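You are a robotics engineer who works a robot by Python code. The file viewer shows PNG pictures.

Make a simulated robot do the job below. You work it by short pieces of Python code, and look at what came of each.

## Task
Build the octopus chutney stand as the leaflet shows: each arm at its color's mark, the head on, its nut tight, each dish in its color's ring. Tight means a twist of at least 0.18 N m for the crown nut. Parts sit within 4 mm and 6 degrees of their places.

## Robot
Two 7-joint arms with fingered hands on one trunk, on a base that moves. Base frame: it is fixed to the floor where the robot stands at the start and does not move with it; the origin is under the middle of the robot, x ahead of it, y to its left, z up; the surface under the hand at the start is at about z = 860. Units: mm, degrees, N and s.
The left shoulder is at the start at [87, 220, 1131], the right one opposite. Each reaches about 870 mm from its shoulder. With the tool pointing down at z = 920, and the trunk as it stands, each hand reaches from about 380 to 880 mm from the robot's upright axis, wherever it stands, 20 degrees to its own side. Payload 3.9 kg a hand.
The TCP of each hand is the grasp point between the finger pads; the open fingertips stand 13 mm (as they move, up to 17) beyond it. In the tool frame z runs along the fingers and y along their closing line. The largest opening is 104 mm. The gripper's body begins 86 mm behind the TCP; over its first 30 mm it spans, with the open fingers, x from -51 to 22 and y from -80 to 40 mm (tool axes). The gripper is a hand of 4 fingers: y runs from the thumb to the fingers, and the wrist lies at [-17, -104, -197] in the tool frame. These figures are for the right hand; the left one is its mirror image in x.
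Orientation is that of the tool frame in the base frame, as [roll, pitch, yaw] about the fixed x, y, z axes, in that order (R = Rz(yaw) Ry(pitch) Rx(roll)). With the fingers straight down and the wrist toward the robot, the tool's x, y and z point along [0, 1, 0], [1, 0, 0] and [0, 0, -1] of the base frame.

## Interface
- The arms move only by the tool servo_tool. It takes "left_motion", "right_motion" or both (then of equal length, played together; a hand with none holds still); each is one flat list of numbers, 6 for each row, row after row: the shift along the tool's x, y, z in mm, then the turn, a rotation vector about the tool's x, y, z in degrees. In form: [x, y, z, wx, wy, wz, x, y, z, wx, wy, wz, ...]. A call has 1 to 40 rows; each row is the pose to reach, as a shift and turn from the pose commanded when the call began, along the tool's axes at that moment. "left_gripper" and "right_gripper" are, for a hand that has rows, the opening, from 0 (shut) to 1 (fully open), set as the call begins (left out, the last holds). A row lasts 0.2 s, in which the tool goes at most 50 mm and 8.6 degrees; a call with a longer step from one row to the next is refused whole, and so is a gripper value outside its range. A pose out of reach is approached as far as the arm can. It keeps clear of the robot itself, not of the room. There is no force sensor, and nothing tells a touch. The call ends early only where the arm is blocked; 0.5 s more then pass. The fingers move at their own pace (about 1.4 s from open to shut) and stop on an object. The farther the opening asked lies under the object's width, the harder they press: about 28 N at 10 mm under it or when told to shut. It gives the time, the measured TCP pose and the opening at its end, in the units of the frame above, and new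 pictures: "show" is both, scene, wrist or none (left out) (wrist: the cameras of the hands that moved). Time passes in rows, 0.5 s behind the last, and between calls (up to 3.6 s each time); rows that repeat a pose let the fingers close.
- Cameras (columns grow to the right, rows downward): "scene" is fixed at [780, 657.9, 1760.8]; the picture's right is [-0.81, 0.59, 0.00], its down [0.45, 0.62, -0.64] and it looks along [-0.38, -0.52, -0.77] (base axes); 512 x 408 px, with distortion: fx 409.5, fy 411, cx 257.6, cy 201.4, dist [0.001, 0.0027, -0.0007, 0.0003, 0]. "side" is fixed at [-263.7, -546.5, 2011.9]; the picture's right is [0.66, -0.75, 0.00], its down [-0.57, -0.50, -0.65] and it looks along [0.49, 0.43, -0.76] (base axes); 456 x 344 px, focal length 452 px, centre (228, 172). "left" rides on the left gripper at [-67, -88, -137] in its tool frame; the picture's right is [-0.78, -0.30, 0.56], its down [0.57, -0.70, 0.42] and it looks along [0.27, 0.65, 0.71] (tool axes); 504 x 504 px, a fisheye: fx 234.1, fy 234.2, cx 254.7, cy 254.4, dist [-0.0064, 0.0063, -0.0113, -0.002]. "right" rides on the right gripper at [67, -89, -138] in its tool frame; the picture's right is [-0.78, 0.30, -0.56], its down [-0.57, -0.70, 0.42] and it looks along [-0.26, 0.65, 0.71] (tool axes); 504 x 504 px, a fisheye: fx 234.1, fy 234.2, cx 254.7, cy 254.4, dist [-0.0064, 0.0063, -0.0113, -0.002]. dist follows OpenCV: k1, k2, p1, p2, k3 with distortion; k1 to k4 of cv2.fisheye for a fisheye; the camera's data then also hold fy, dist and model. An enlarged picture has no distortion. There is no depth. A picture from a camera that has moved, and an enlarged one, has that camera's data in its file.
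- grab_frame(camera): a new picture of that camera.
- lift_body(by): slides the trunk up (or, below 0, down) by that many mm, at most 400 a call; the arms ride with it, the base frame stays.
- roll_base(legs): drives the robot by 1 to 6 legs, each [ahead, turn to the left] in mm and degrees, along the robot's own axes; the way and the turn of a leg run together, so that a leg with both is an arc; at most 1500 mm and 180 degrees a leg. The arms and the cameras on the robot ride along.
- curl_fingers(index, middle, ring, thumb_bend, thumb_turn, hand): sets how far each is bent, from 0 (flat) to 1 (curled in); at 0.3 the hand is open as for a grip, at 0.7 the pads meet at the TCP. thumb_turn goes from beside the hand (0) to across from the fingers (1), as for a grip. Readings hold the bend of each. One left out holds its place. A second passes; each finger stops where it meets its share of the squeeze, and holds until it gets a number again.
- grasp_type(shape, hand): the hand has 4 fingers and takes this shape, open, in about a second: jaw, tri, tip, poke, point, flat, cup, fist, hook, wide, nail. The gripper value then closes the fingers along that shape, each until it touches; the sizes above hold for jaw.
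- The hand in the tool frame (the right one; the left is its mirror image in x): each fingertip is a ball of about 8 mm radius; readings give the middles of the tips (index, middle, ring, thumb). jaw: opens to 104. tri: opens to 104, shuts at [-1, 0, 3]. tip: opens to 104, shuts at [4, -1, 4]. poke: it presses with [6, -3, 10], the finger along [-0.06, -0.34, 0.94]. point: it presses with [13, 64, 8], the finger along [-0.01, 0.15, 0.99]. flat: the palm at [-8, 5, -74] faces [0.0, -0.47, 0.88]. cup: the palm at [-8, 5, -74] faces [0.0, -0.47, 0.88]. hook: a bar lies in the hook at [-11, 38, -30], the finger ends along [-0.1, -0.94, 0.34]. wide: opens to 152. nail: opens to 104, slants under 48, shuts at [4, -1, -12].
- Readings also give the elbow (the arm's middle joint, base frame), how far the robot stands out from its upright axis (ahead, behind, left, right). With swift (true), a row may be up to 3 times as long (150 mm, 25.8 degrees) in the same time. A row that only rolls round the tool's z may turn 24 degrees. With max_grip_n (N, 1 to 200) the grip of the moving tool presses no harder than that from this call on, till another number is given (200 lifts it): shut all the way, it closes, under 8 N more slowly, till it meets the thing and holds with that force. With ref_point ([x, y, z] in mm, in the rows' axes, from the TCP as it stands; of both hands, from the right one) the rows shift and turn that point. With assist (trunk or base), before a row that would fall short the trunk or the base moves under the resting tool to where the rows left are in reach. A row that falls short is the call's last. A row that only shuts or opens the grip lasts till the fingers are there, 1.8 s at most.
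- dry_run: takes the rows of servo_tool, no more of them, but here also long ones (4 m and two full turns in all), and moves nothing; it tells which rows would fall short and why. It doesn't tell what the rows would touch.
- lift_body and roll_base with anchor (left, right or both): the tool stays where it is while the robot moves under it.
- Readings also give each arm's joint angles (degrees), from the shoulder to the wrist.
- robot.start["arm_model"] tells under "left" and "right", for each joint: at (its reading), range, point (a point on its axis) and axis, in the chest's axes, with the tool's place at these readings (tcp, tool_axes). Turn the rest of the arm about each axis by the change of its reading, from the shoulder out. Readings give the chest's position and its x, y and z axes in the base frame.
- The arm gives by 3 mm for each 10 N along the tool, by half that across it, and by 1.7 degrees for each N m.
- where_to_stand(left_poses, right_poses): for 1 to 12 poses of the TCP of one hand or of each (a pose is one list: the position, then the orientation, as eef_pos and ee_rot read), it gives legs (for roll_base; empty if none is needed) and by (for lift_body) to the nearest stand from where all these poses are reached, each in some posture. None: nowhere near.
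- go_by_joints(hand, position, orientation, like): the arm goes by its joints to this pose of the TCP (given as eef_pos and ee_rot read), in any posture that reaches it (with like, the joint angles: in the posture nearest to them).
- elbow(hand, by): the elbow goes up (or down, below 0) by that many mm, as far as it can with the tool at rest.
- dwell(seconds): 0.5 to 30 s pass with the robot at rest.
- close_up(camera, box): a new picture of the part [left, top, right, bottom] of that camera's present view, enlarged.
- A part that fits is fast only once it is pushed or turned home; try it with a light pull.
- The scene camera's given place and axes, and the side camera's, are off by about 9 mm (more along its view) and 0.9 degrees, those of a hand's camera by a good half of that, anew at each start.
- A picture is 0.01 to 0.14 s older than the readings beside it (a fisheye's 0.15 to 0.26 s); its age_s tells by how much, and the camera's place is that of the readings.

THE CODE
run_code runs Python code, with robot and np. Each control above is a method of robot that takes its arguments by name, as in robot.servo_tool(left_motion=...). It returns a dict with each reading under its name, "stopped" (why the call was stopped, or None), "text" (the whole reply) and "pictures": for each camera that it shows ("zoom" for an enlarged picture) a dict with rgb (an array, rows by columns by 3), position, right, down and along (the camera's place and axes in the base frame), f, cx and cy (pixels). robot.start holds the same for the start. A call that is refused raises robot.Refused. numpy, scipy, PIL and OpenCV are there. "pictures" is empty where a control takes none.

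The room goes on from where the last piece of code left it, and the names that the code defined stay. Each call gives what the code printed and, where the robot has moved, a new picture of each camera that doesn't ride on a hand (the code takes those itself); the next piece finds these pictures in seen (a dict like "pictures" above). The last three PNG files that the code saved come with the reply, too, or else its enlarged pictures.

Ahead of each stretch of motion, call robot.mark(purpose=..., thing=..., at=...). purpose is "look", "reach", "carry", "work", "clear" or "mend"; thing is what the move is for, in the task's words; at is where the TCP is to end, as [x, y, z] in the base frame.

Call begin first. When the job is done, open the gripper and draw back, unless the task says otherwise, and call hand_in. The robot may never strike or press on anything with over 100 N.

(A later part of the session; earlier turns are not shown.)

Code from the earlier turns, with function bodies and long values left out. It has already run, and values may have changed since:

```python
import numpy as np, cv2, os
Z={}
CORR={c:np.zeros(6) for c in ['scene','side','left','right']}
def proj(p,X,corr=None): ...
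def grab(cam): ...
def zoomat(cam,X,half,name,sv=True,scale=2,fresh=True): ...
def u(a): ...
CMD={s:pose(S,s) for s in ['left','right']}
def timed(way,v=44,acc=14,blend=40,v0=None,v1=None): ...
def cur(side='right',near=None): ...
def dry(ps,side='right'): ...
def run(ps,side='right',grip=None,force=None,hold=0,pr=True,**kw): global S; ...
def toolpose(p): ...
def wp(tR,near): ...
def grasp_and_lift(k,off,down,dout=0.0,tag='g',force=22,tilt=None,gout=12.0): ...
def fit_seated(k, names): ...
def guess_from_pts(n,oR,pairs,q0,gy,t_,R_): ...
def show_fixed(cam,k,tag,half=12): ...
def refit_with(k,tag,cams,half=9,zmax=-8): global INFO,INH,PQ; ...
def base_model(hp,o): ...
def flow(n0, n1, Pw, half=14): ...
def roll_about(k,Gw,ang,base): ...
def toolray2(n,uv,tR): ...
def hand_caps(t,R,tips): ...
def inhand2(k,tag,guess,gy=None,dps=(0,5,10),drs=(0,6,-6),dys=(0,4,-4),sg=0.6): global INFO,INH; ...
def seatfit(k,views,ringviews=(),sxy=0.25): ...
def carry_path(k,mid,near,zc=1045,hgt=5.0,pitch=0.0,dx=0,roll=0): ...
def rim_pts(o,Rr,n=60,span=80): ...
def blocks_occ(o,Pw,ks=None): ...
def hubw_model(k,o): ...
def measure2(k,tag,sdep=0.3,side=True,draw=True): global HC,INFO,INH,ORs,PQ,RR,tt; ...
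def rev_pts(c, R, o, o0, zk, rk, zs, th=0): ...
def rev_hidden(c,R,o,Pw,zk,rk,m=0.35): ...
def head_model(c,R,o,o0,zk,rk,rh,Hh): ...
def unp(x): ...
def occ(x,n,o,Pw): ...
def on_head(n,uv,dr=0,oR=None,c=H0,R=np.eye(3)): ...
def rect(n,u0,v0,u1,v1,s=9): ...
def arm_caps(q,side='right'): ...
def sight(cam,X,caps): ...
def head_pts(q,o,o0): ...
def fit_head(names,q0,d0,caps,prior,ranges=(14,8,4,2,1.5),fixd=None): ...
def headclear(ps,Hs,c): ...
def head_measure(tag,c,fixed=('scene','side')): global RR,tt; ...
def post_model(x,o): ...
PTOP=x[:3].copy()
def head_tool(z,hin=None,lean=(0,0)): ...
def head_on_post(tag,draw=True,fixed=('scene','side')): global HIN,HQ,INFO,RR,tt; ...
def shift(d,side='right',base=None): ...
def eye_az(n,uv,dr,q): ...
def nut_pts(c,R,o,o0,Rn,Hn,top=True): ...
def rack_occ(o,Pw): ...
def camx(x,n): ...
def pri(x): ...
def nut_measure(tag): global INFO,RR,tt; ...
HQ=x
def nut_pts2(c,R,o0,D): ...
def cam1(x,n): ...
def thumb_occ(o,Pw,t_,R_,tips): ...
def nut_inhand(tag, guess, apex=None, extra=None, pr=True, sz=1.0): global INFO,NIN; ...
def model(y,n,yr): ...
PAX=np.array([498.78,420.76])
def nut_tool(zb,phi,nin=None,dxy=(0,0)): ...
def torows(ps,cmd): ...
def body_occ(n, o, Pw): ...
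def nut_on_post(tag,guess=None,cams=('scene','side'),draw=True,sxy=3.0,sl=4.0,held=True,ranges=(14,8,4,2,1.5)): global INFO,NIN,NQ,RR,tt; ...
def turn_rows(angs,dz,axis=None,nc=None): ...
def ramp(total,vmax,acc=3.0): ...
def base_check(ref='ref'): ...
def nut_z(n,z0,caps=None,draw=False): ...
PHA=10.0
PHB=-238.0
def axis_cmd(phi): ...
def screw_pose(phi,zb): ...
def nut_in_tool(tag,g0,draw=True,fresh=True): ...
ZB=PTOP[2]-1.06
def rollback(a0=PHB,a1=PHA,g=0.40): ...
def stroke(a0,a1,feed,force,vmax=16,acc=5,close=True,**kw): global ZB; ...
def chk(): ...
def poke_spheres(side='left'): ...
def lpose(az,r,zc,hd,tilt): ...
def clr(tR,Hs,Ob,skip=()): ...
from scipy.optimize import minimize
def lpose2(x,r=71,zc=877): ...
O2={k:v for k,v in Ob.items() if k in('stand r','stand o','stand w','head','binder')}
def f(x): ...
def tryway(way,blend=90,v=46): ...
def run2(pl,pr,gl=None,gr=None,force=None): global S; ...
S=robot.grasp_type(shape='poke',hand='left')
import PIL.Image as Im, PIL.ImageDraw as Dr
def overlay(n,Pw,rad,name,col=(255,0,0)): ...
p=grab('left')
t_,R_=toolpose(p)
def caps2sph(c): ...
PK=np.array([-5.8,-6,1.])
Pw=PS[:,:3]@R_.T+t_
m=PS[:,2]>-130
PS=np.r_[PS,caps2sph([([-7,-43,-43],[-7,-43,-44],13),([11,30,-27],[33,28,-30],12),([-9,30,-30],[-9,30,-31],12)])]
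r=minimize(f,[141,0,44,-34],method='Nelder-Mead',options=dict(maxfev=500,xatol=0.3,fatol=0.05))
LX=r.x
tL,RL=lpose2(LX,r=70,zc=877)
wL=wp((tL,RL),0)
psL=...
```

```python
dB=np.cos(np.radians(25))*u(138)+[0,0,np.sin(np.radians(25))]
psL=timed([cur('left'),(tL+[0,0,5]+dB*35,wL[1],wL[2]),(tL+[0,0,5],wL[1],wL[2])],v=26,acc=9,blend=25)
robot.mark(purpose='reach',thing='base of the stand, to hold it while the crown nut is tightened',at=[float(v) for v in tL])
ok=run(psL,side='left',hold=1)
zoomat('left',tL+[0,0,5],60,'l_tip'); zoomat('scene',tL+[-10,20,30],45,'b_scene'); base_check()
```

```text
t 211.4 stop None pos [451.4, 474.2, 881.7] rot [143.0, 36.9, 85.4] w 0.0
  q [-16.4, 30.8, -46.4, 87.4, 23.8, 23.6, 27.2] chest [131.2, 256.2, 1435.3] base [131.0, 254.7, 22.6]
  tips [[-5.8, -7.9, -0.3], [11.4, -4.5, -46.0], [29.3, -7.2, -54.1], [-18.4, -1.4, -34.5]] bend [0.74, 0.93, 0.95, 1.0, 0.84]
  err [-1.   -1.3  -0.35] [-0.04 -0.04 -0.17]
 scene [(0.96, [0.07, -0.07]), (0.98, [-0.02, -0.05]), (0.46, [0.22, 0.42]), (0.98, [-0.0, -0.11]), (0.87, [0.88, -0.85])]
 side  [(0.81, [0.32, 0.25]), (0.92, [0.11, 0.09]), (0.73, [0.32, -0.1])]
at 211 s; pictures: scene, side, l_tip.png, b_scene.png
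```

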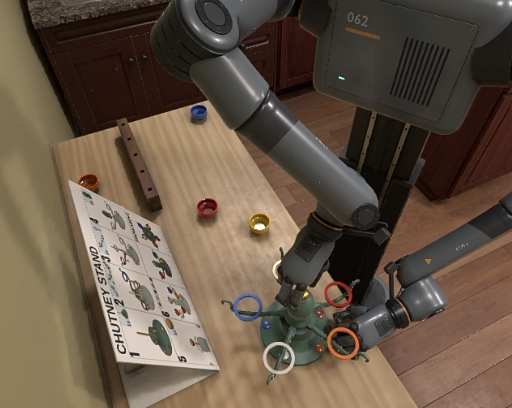

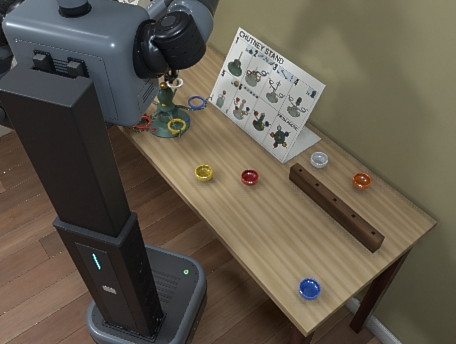

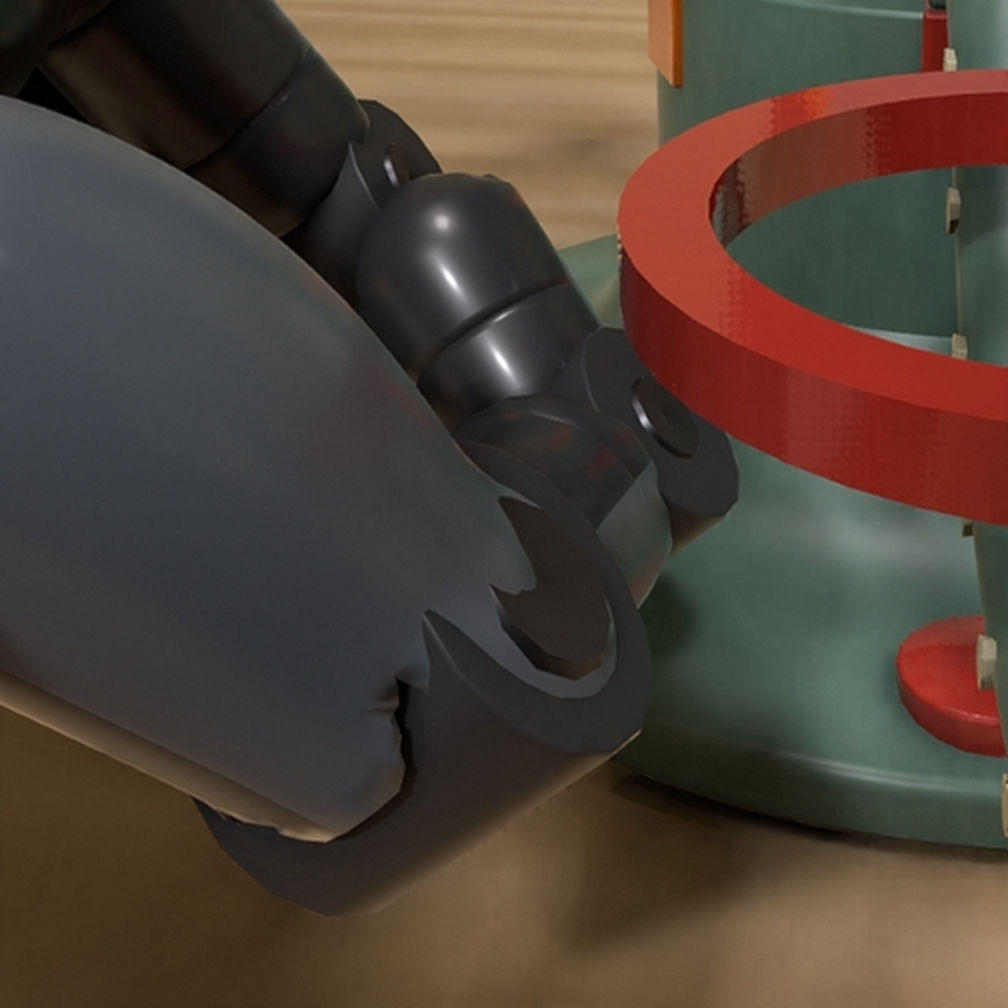

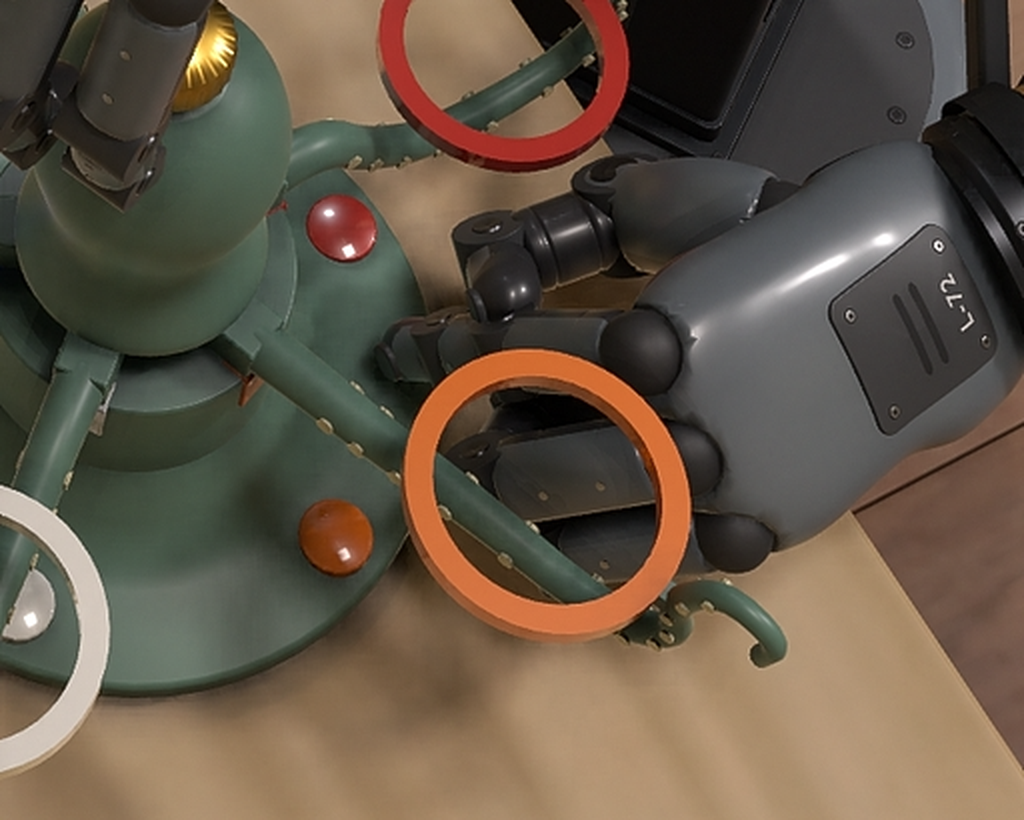

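```python
Z['pl0_scene']=Z['b_scene']; Z['pl0_left']=Z['l_tip']
t0,R0=CMD['left']; tP=tL-[0,0,4.5]-1.5*u(137)
robot.mark(purpose='work',thing='base of the stand, held while the crown nut is tightened',at=[float(v) for v in tP])
ok=run([(t0+(tP-t0)*s,R0) for s in (0.4,0.75,1.0)],side='left',hold=1)
zoomat('left',tL+[0,0,5],60,'l_tip'); zoomat('scene',tL+[-10,20,30],45,'b_scene')
pts=[t0+R0@np.array(v) for v in ([-5.8,-6,1.],[-9,28,-30],[-13,35,-83],[5,10,-125])]
print(flow('pl0_scene','b_scene',pts,half=8))
d_=lambda X:(proj(Z['pl0_scene'],X+[0,0,-9.5]-1.5*u(137))[0]-proj(Z['pl0_scene'],X)[0])*np.linalg.norm(X-Z['pl0_scene']['position'])/Z['pl0_scene']['f']
print('free would be',d_(pts[0]),d_(pts[3])); base_check()
```

```text
!!! time_s: 212.7
left_eef_pos: [451.5, 474.2, 878.4]
left_ee_rot: [142.6, 37.1, 85.3]
left_gripper_width: 0.0
left_shape: poke
left_bend: [0.73, 0.93, 0.95, 1.0, 0.85]
left_fingertips: [[-6.1, -6.3, -0.4], [11.4, -4.5, -46.0], [29.3, -7.2, -54.1], [-17.0, -2.6, -35.0]]
left_joint angles: [-15.4, 30.5, -47.1, 85.6, 24.0, 24.9, 27.7]
left_elbow: [0.2, 579.1, 1182.8]
right_eef_pos: [496.7, 420.6, 1043.1]
right_ee_rot: [179.7, -0.2, 100.1]
right_gripper_width: 41.8
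right_shape: tri
right_bend: [0.54, 0.54, 0.95, 0.54, 1.0]
right_fingertips: [[8.8, 29.4, 3.9], [-11.3, 29.3, 3.8], [-29.9, -7.4, -53.9], [0.2, -28.7, 2.4]]
right_joint angles: [99.7, 21.4, -113.9, 109.3, -127.5, 71.5, -44.1]
right_elbow: [553.9, 218.3, 1491.0]
left joints allow a turn about the tool's z of: [260.0, -40.0]
trunk travel left (down, up): [-888.0, 52.0]
robot x, y, heading: [131.0, 254.6, 22.7]
stands out: [465.0, 243.0
t 212.7 stop None pos [451.5, 474.2, 878.4] rot [142.6, 37.1, 85.3] w 0.0
  q [-15.4, 30.5, -47.1, 85.6, 24.0, 24.9, 27.7] chest [128.8, 255.5, 1435.9] base [131.0, 254.6, 22.7]
  tips [[-6.1, -6.3, -0.4], [11.4, -4.5, -46.0], [29.3, -7.2, -54.1], [-17.0, -2.6, -35.0]] bend [0.73, 0.93, 0.95, 1.0, 0.85]
[(0, [-12.74, 2.91]), (0.99, [-0.01, 0.01]), (0.93, [-0.06, 0.08]), (0, [54.33, -34.24])]
free would be [-2.89  3.71] [-4.    3.83]
 scene [(0.95, [0.08, -0.06]), (0.98, [-0.03, -0.05]), (0.43, [0.19, 0.5]), (0.98, [0.02, -0.1]), (0.89, [1.01, -0.81])]
 side  [(0.82, [0.19, 0.23]), (0.92, [0.1, 0.09]), (0.73, [0.33, -0.11])]
at 213 s; pictures: scene, side, l_tip.png, b_scene.png
```

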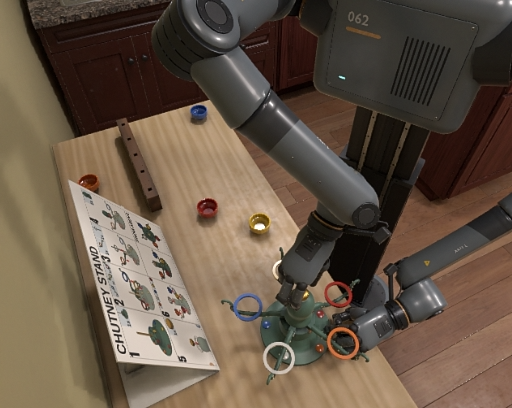

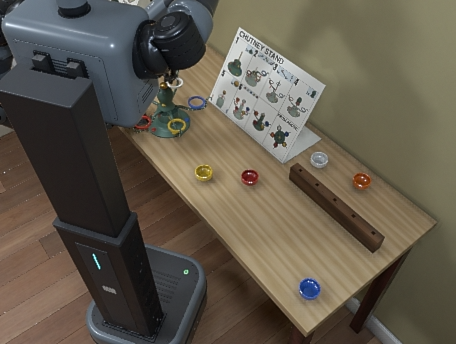

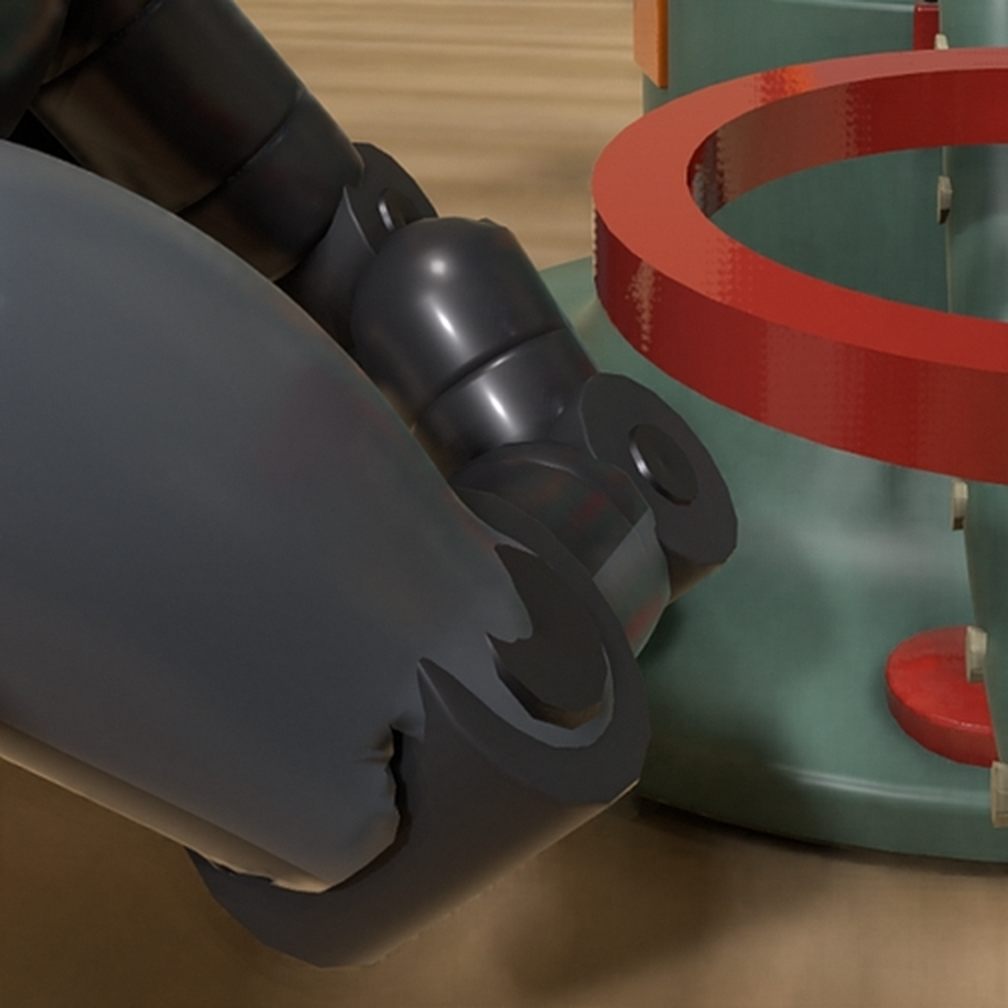

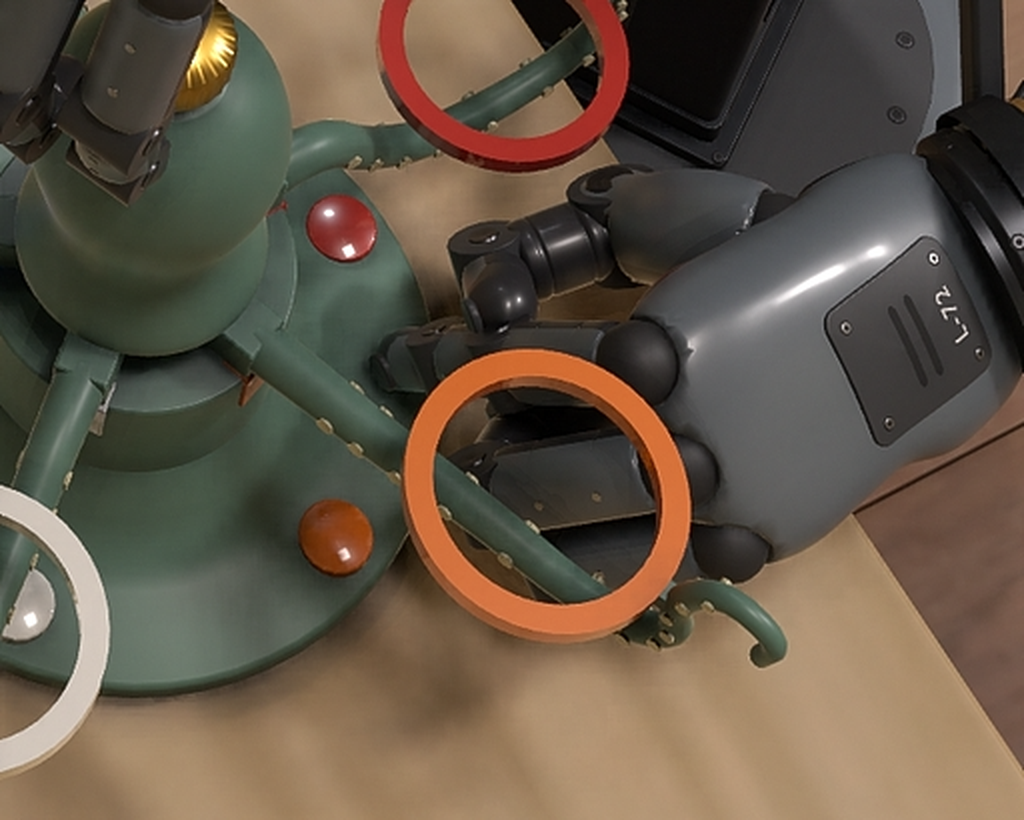

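```python
x=nut_in_tool('s4',np.array([-1.7,1.5,9.2]))
print(CMD['right'][1]@(x-[-1.9,2.0,9.4]))
zoomat('left',np.r_[PAX,1033],22,'l_nut')
```

```text
nut in tool [-0.25  4.34 10.24] sd [0.12 0.17 0.26] inl 89
[ 2.02  2.04 -0.84]
at 213 s; pictures: s4_nr_fit.png, l_nut.png
```

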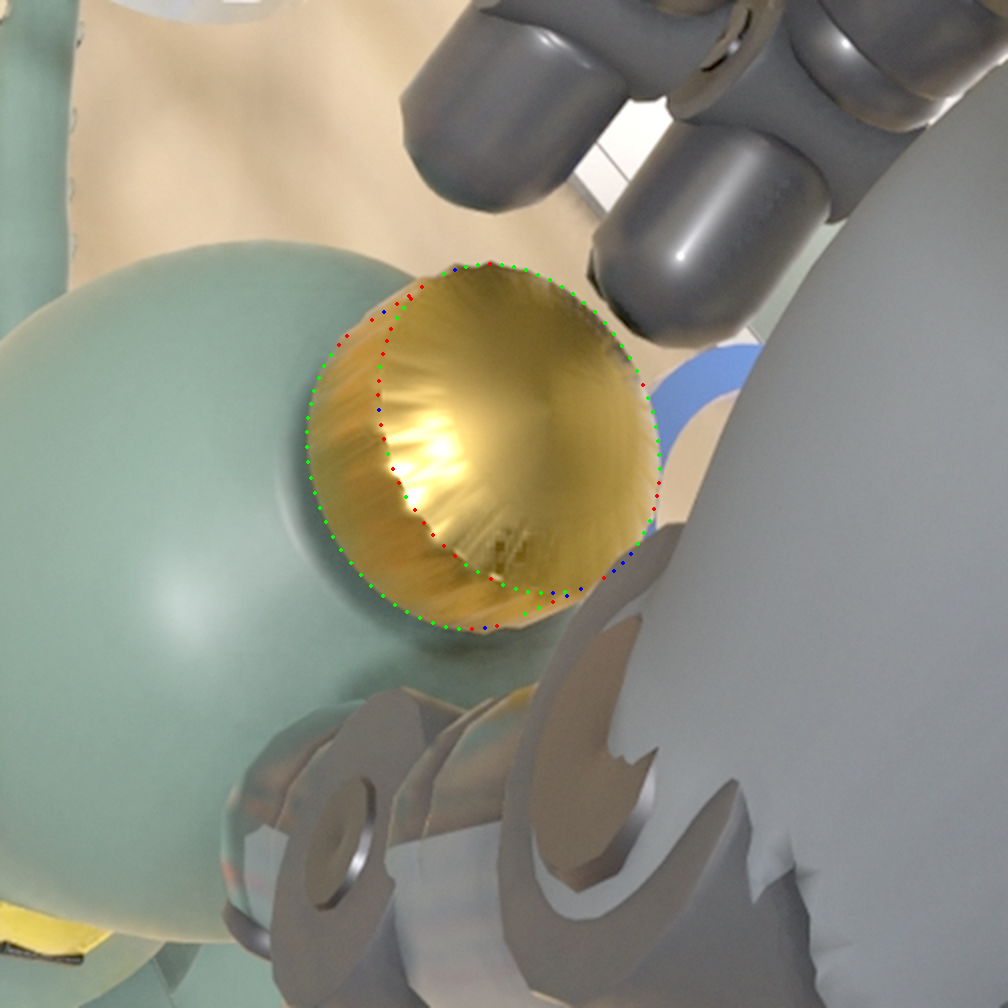

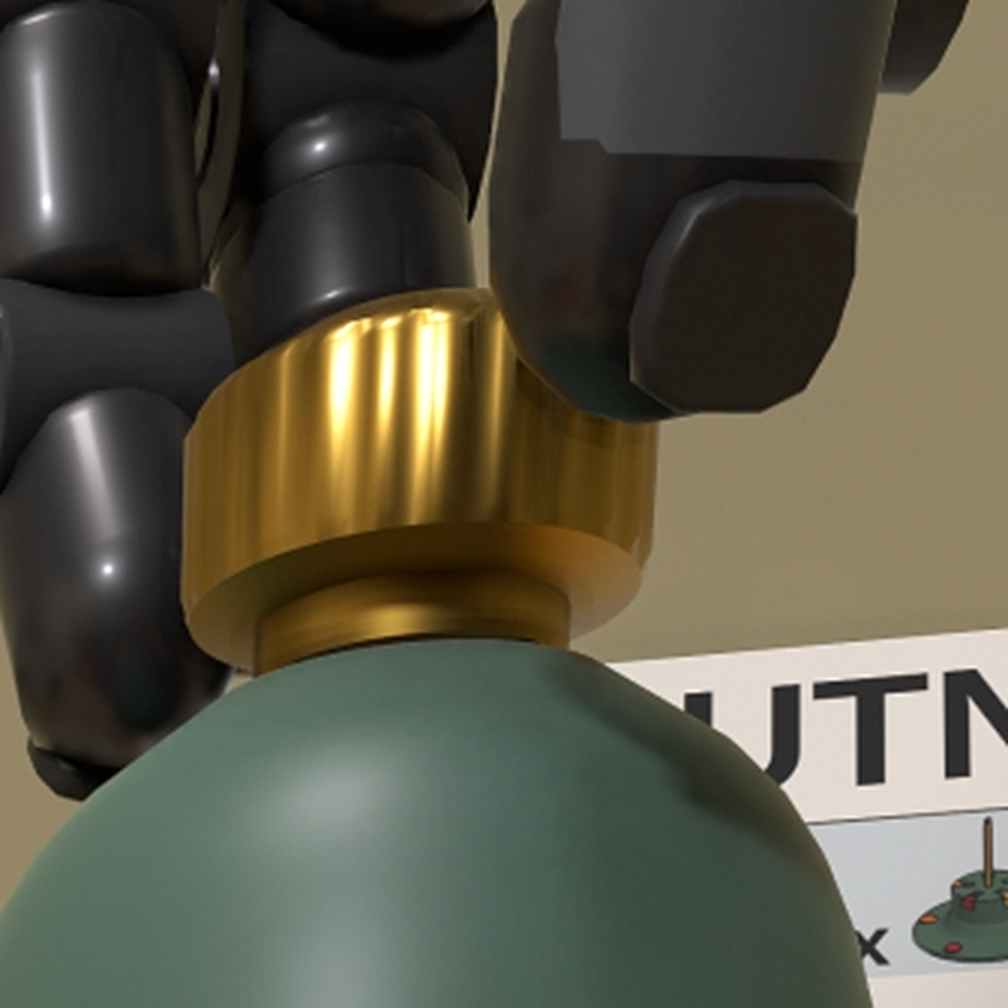

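```python
AXO=np.array([2.7,1.2])
def axis_cmd(phi): return PAX+AXO
ZB-=0.4; Z['nutA']=Z['l_nut']
def stroke(a0,a1,feed,force,vmax=16,acc=5,close=3,**kw):
    global ZB
    an=ramp(a1-a0,vmax,acc); ps=[screw_pose(a0,ZB)]*close+[screw_pose(a0+a,ZB-feed*abs(a)/abs(a1-a0)) for a in an]; ZB-=feed
    return run(ps,grip=0,force=force,**kw)
robot.mark(purpose='work',thing='crown nut',at=[float(v) for v in screw_pose(PHB,ZB-0.7)[0]])
ok=stroke(PHA,PHB,0.7,12); chk(); zoomat('left',np.r_[PAX,1033],22,'l_nut'); print(S['left_eef_pos'])
nut_in_tool('s4d',np.array([-1.7,1.5,9.2]),draw=False)
```

```text
t 217.4 stop None pos [499.2, 421.0, 1040.9] rot [179.8, -0.2, -148.2] w 16.5
  q [56.6, 49.8, -82.7, 96.2, -76.9, 41.3, 121.7] chest [129.2, 257.1, 1434.4] base [131.0, 254.7, 22.7]
  tips [[7.8, 17.3, 4.4], [-10.9, 15.0, 4.0], [-30.2, -5.1, -63.9], [-0.5, -18.0, 3.3]] bend [0.63, 0.64, 1.0, 0.63, 1.0]
  err [-1.32  0.7   0.01] [ 0.06  0.28 -0.2 ]
nut (np.float64(-2.38), np.float64(-0.07), 73) step -0.62
 scene [(0.85, [-0.01, -0.03]), (0.97, [-0.04, -0.04]), (0.37, [0.27, 0.79]), (0.98, [-0.06, -0.09]), (0, [0.0, 0.0])]
 side  [(0.97, [-0.07, 0.01]), (0.91, [0.21, -0.0]), (0.55, [0.51, -0.29])]
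[455.8, 475.7, 877.7]
nut in tool [-1.02  2.01  9.17] sd [0.17 0.3  0.42] inl 53
at 217 s; pictures: scene, side, n_side.png, l_nut.png
```

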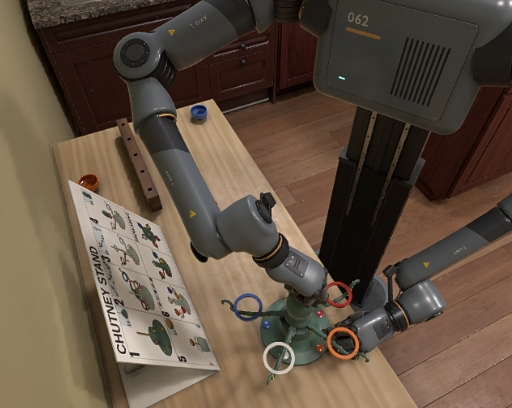

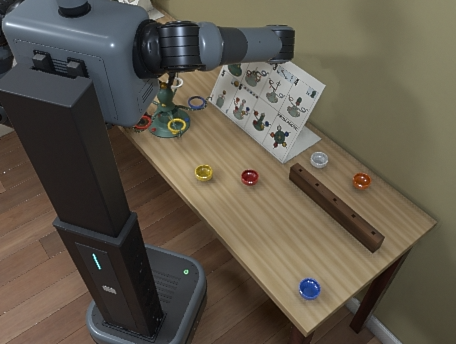

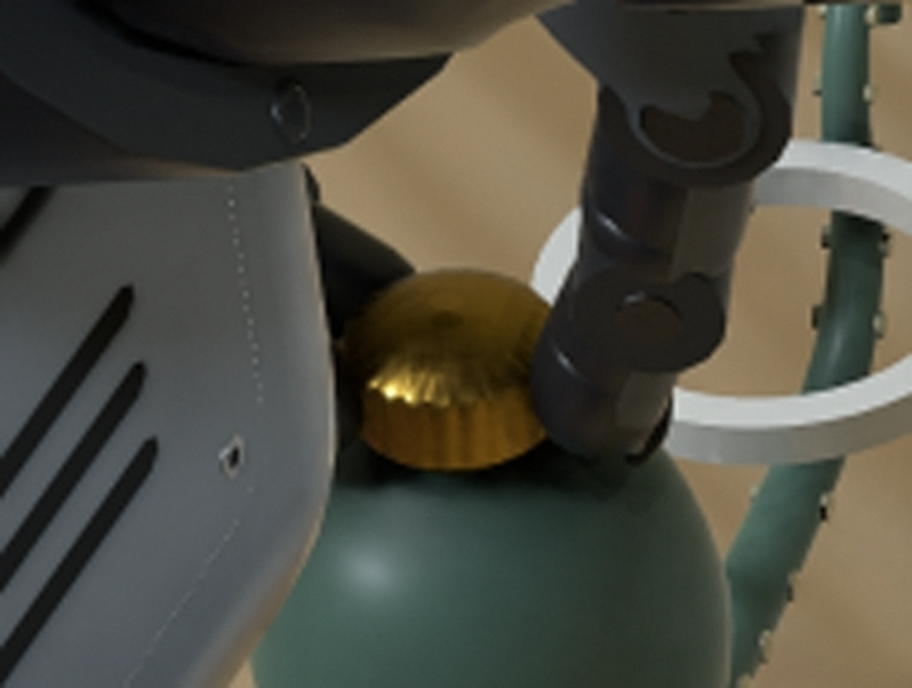

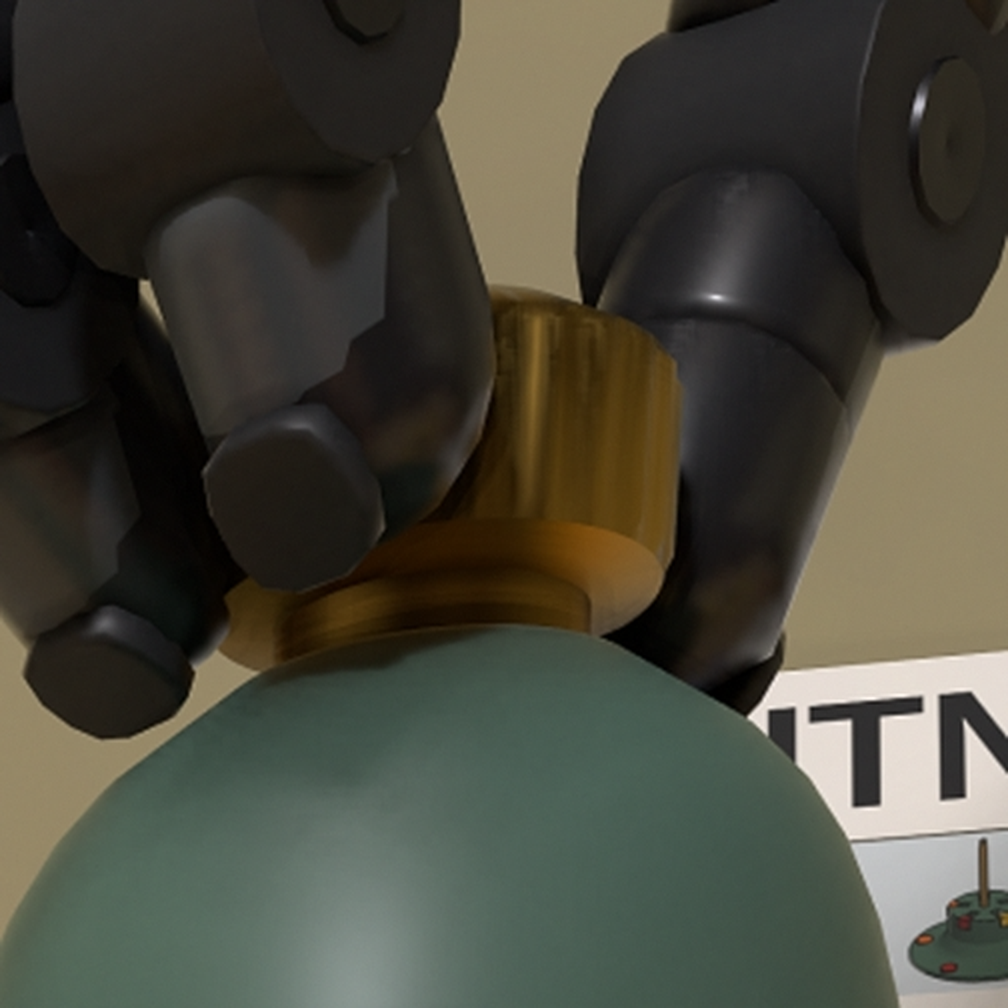

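```python
robot.mark(purpose='work',thing='crown nut',at=[float(v) for v in screw_pose(PHB,ZB-0.5)[0]])
ok=rollback(); x=nut_in_tool('s5',np.array([-1.7,1.5,9.2]),draw=False); d=CMD['right'][1]@(x-[-1.7,2.0,9.3]); print(d)
zoomat('side',HQ[:3]+[0,0,35],14,'eye0',sv=False)
if ok and np.abs(d).max()<3.5:
    ok=stroke(PHA,PHB,0.5,18,vmax=13,acc=3.5,hold=1)
chk(); zoomat('left',np.r_[PAX,1033],22,'l_nut'); print(S['left_eef_pos'])
nut_in_tool('s5d',np.array([-1.7,1.5,9.2]),draw=True)
```

```text
nut in tool [-2.37 -0.4   9.76] sd [0.12 0.16 0.27] inl 86
[-2.25 -1.08 -0.46]
t 228.6 stop None pos [497.7, 420.0, 1039.6] rot [-179.9, -0.5, -148.3] w 15.9
  q [56.6, 49.7, -82.8, 96.2, -77.0, 41.2, 121.9] chest [128.8, 256.8, 1434.4] base [131.0, 254.7, 22.7]
  tips [[7.6, 14.7, 3.9], [-11.2, 14.6, 4.3], [-30.2, -4.0, -63.9], [0.2, -18.2, 2.9]] bend [0.65, 0.64, 1.0, 0.62, 1.0]
  err [-2.82 -0.3  -0.79] [-0.35  0.37 -0.3 ]
nut (np.float64(-3.1), np.float64(-0.06), 68) step -0.72
 scene [(0.86, [-0.01, -0.02]), (0.98, [-0.03, -0.04]), (0.39, [0.22, 0.74]), (0.98, [-0.1, -0.16]), (0, [0.0, 0.0])]
 side  [(0.96, [-0.08, 0.08]), (0.9, [0.28, 0.05]), (0.61, [0.51, -0.18])]
[453.2, 475.9, 876.3]
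nut in tool [-2.69  2.33  9.66] sd [0.19 0.35 0.49] inl 47
at 229 s; pictures: scene, side, n_side.png, l_nut.png, s5d_nr_fit.png
```

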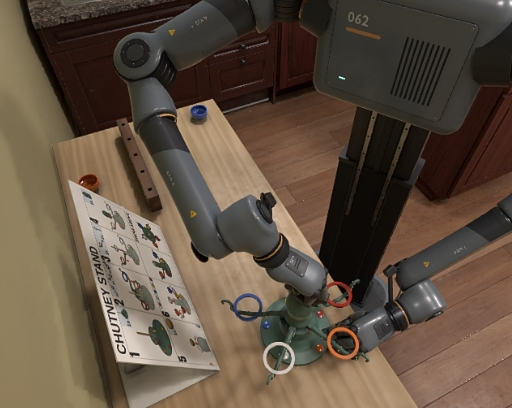

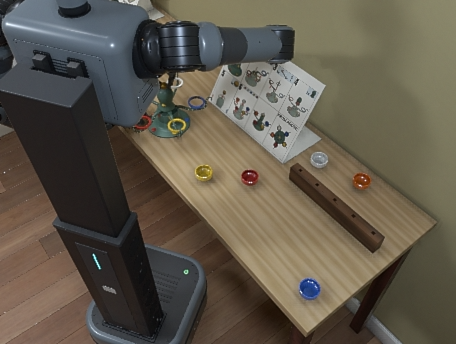

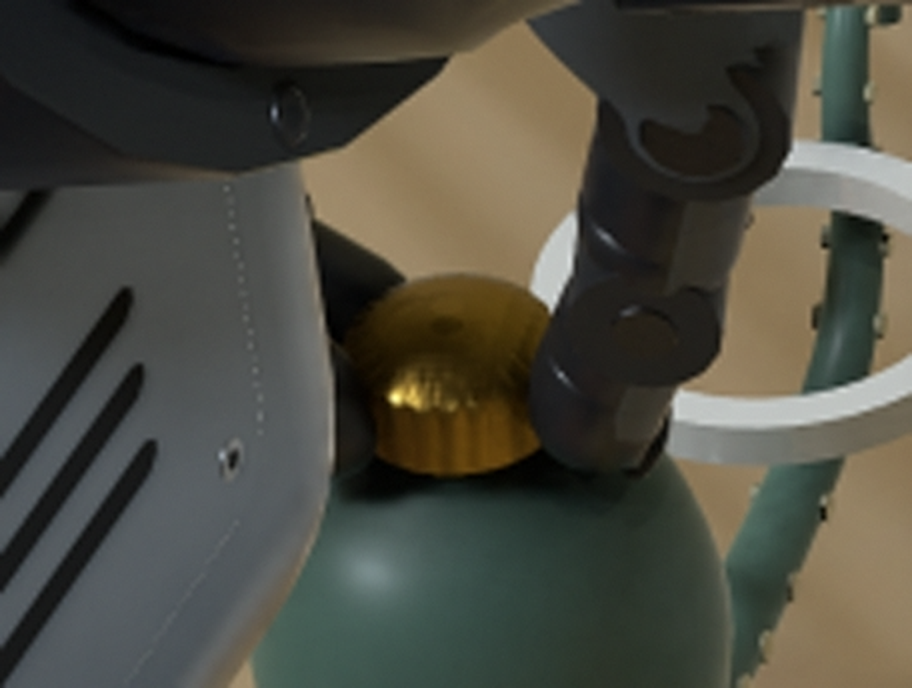

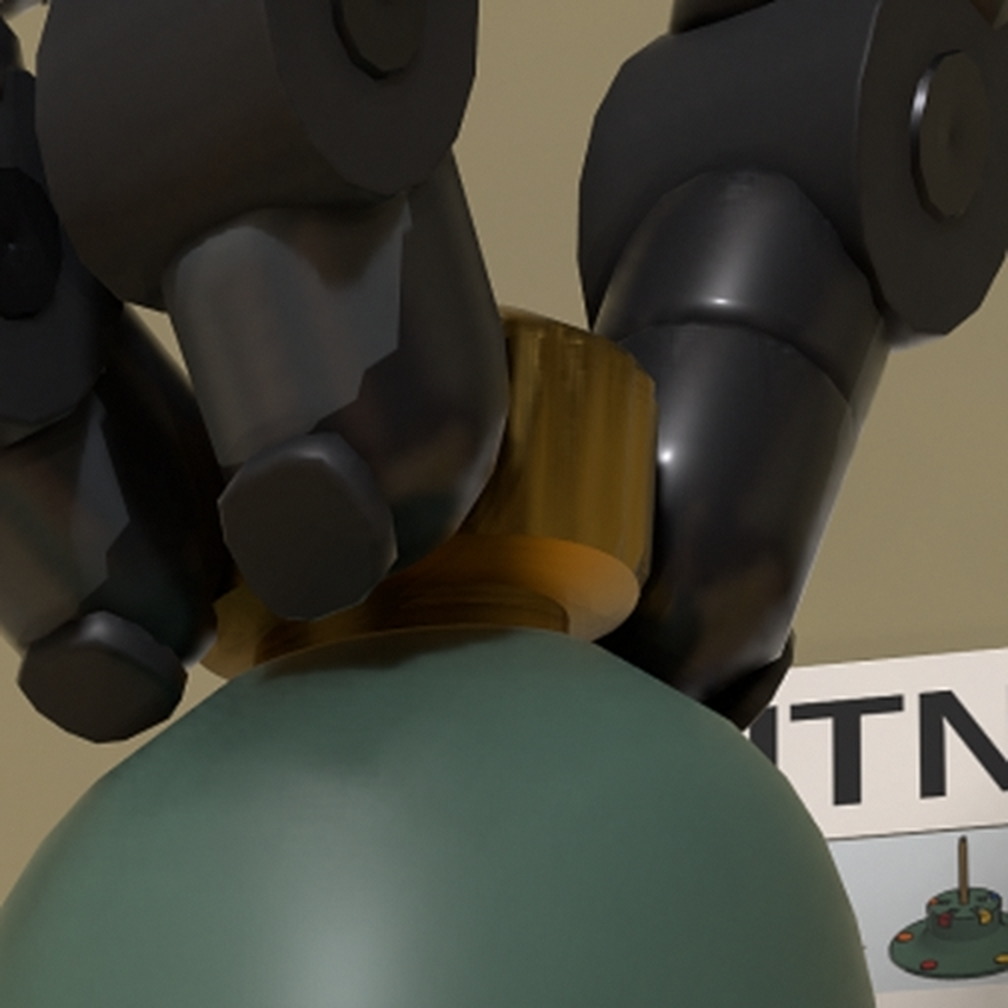

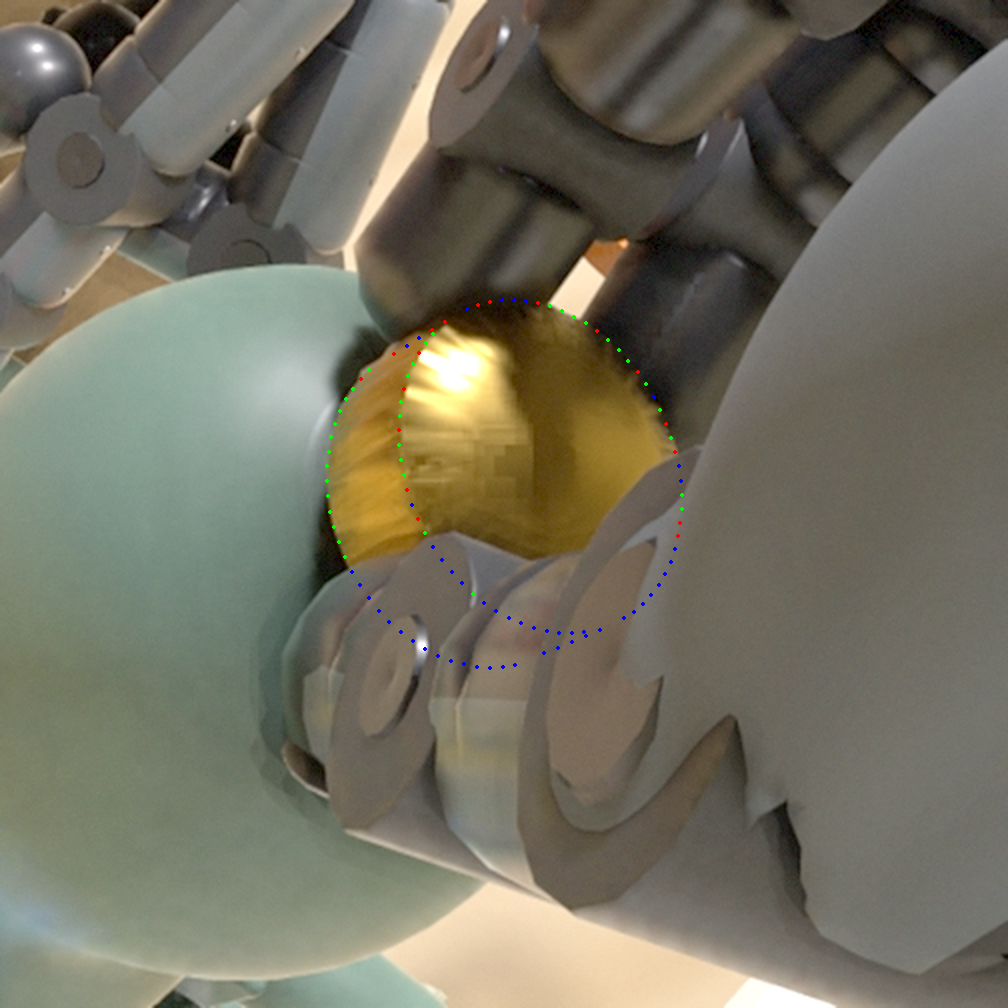

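```python
AXO=np.array([1.5,0.5]); ZB+=0.2; print(ZB-PTOP[2])
robot.mark(purpose='work',thing='crown nut',at=[float(v) for v in screw_pose(-140,ZB)[0]])
ok=rollback(); x=nut_in_tool('s6',np.array([-1.7,1.5,9.2]),draw=False); d=CMD['right'][1]@(x-[-1.7,2.0,9.3]); print(d)
zoomat('left',np.r_[PAX,1033],22,'l_nut0'); zoomat('side',np.r_[PAX,1040],12,'n_side0',sv=False); print(nut_z('n_side0',PTOP[2]-3.1))
if ok and np.abs(d).max()<3.5:
    ok=stroke(PHA,-140,0.1,18,vmax=11,acc=3.0,hold=1)
zoomat('left',np.r_[PAX,1033],22,'l_nut'); print(S['left_eef_pos']); base_check()
nut_in_tool('s6d',np.array([-1.7,1.5,9.2]),draw=True)
```

```text
-3.8600000000001273
nut in tool [-1.42  2.53  9.9 ] sd [0.12 0.18 0.28] inl 82
[ 0.47  0.37 -0.6 ]
(np.float64(-3.06), np.float64(-0.0), 86)
t 239.2 stop None pos [501.6, 420.9, 1039.8] rot [180.0, -0.1, -49.9] w 17.5
  q [71.4, 20.5, -90.2, 64.3, -73.6, 94.6, 38.1] chest [128.9, 256.4, 1436.1] base [131.0, 254.7, 22.7]
  tips [[8.0, 15.2, 3.9], [-11.3, 14.5, 3.9], [-29.8, -4.6, -64.1], [0.3, -17.7, 2.1]] bend [0.65, 0.64, 1.0, 0.62, 1.0]
  err [-0.46  0.36 -0.69] [-0.08 -0.06  0.1 ]
[451.9, 475.0, 874.5]
 scene [(0.92, [0.43, -1.08]), (0.97, [0.2, -1.4]), (0.47, [-0.37, -0.74]), (0.98, [0.25, -0.93]), (0.45, [-0.28, -1.35])]
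 side  [(0.96, [-0.0, 0.03]), (0.86, [0.26, -1.02]), (0.64, [0.54, -0.41])]
nut in tool [-2.25  2.18  9.91] sd [0.19 0.35 0.48] inl 51
at 239 s; pictures: scene, side, l_nut0.png, l_nut.png, s6d_nr_fit.png
```

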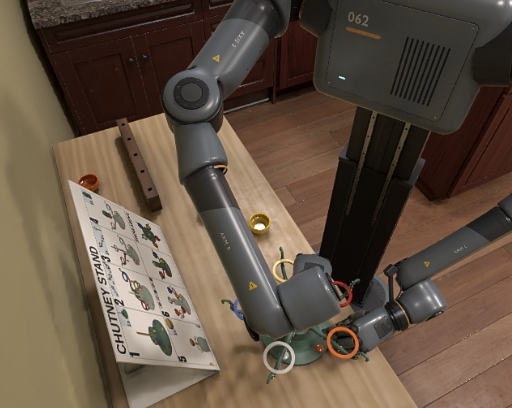

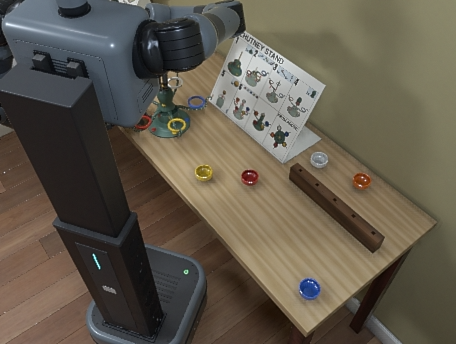

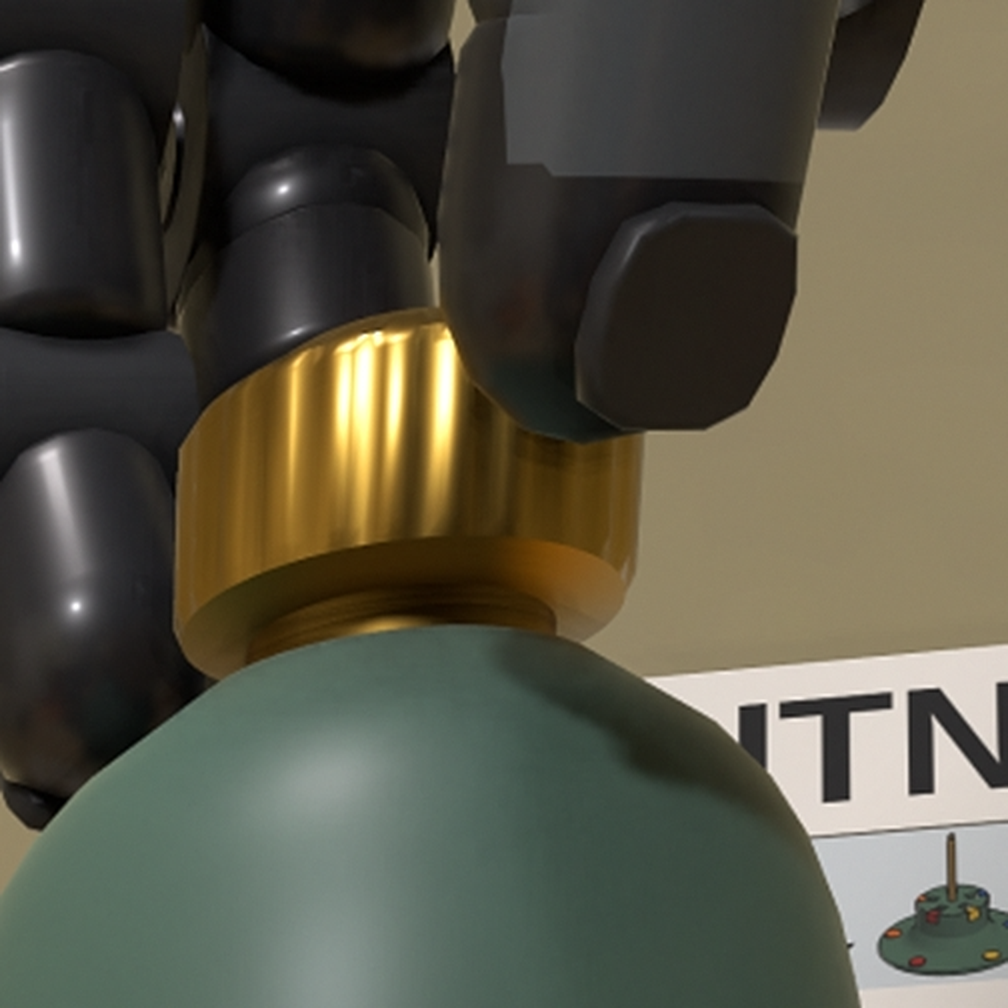

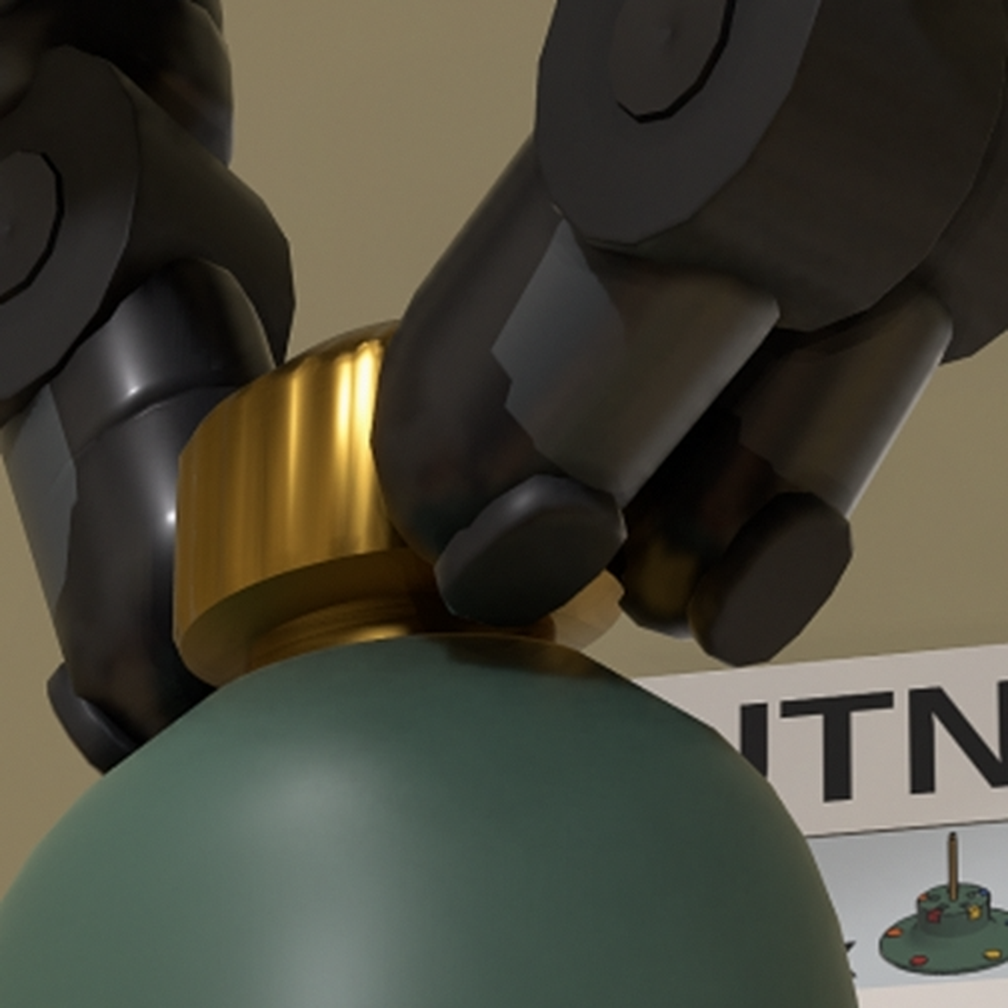

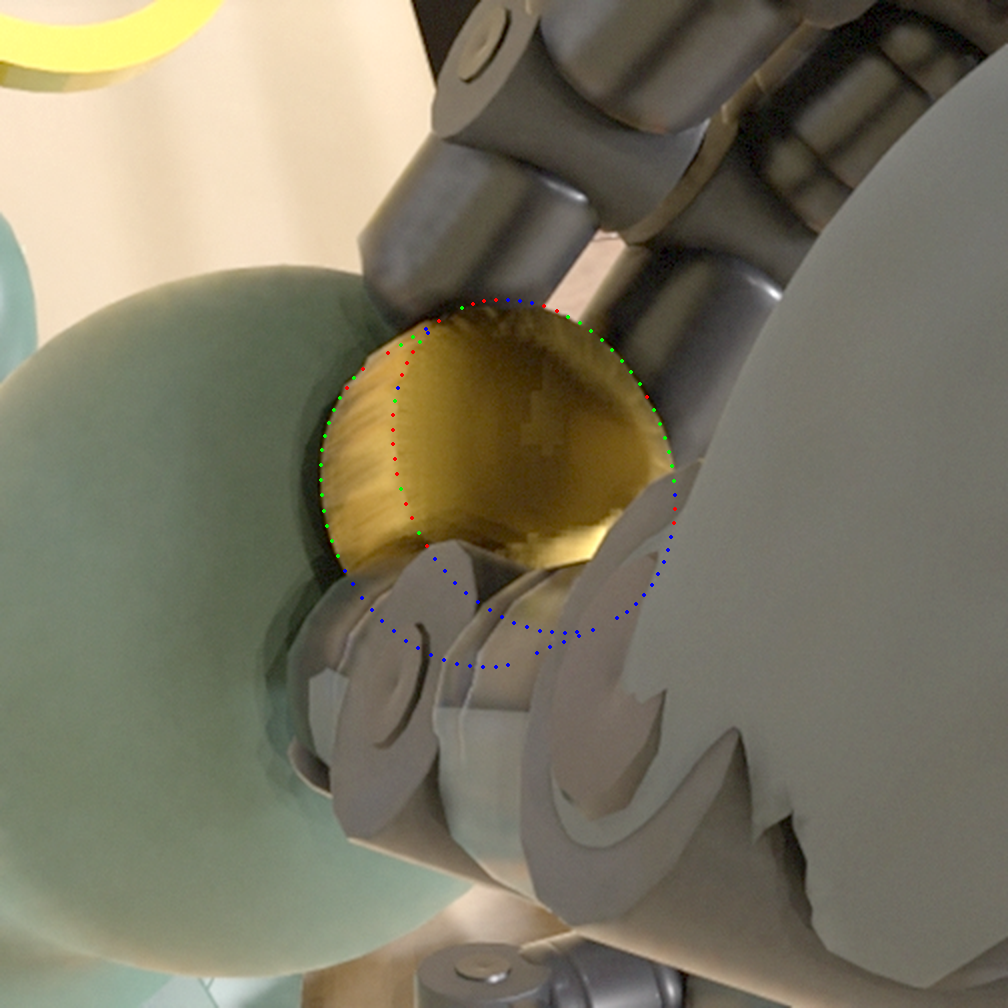

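```python
zoomat('side',HQ[:3]+[0,0,35],14,'eye1',sv=False)
a,b=Z['eye0']['rgb'],Z['eye1']['rgb']; Im.fromarray(np.hstack([a,b])).resize((1500,int(1500*a.shape[0]/a.shape[1]/2)),Im.LANCZOS).save('eyes.png')
zoomat('left',HQ[:3]+[0,0,10],50,'l_head')
print(flow('l_nut0','l_nut',[np.r_[PAX,1020]],half=14))
```

```text
[(0.33, [-1.3, -2.7])]
at 239 s; pictures: eyes.png, l_head.png
```

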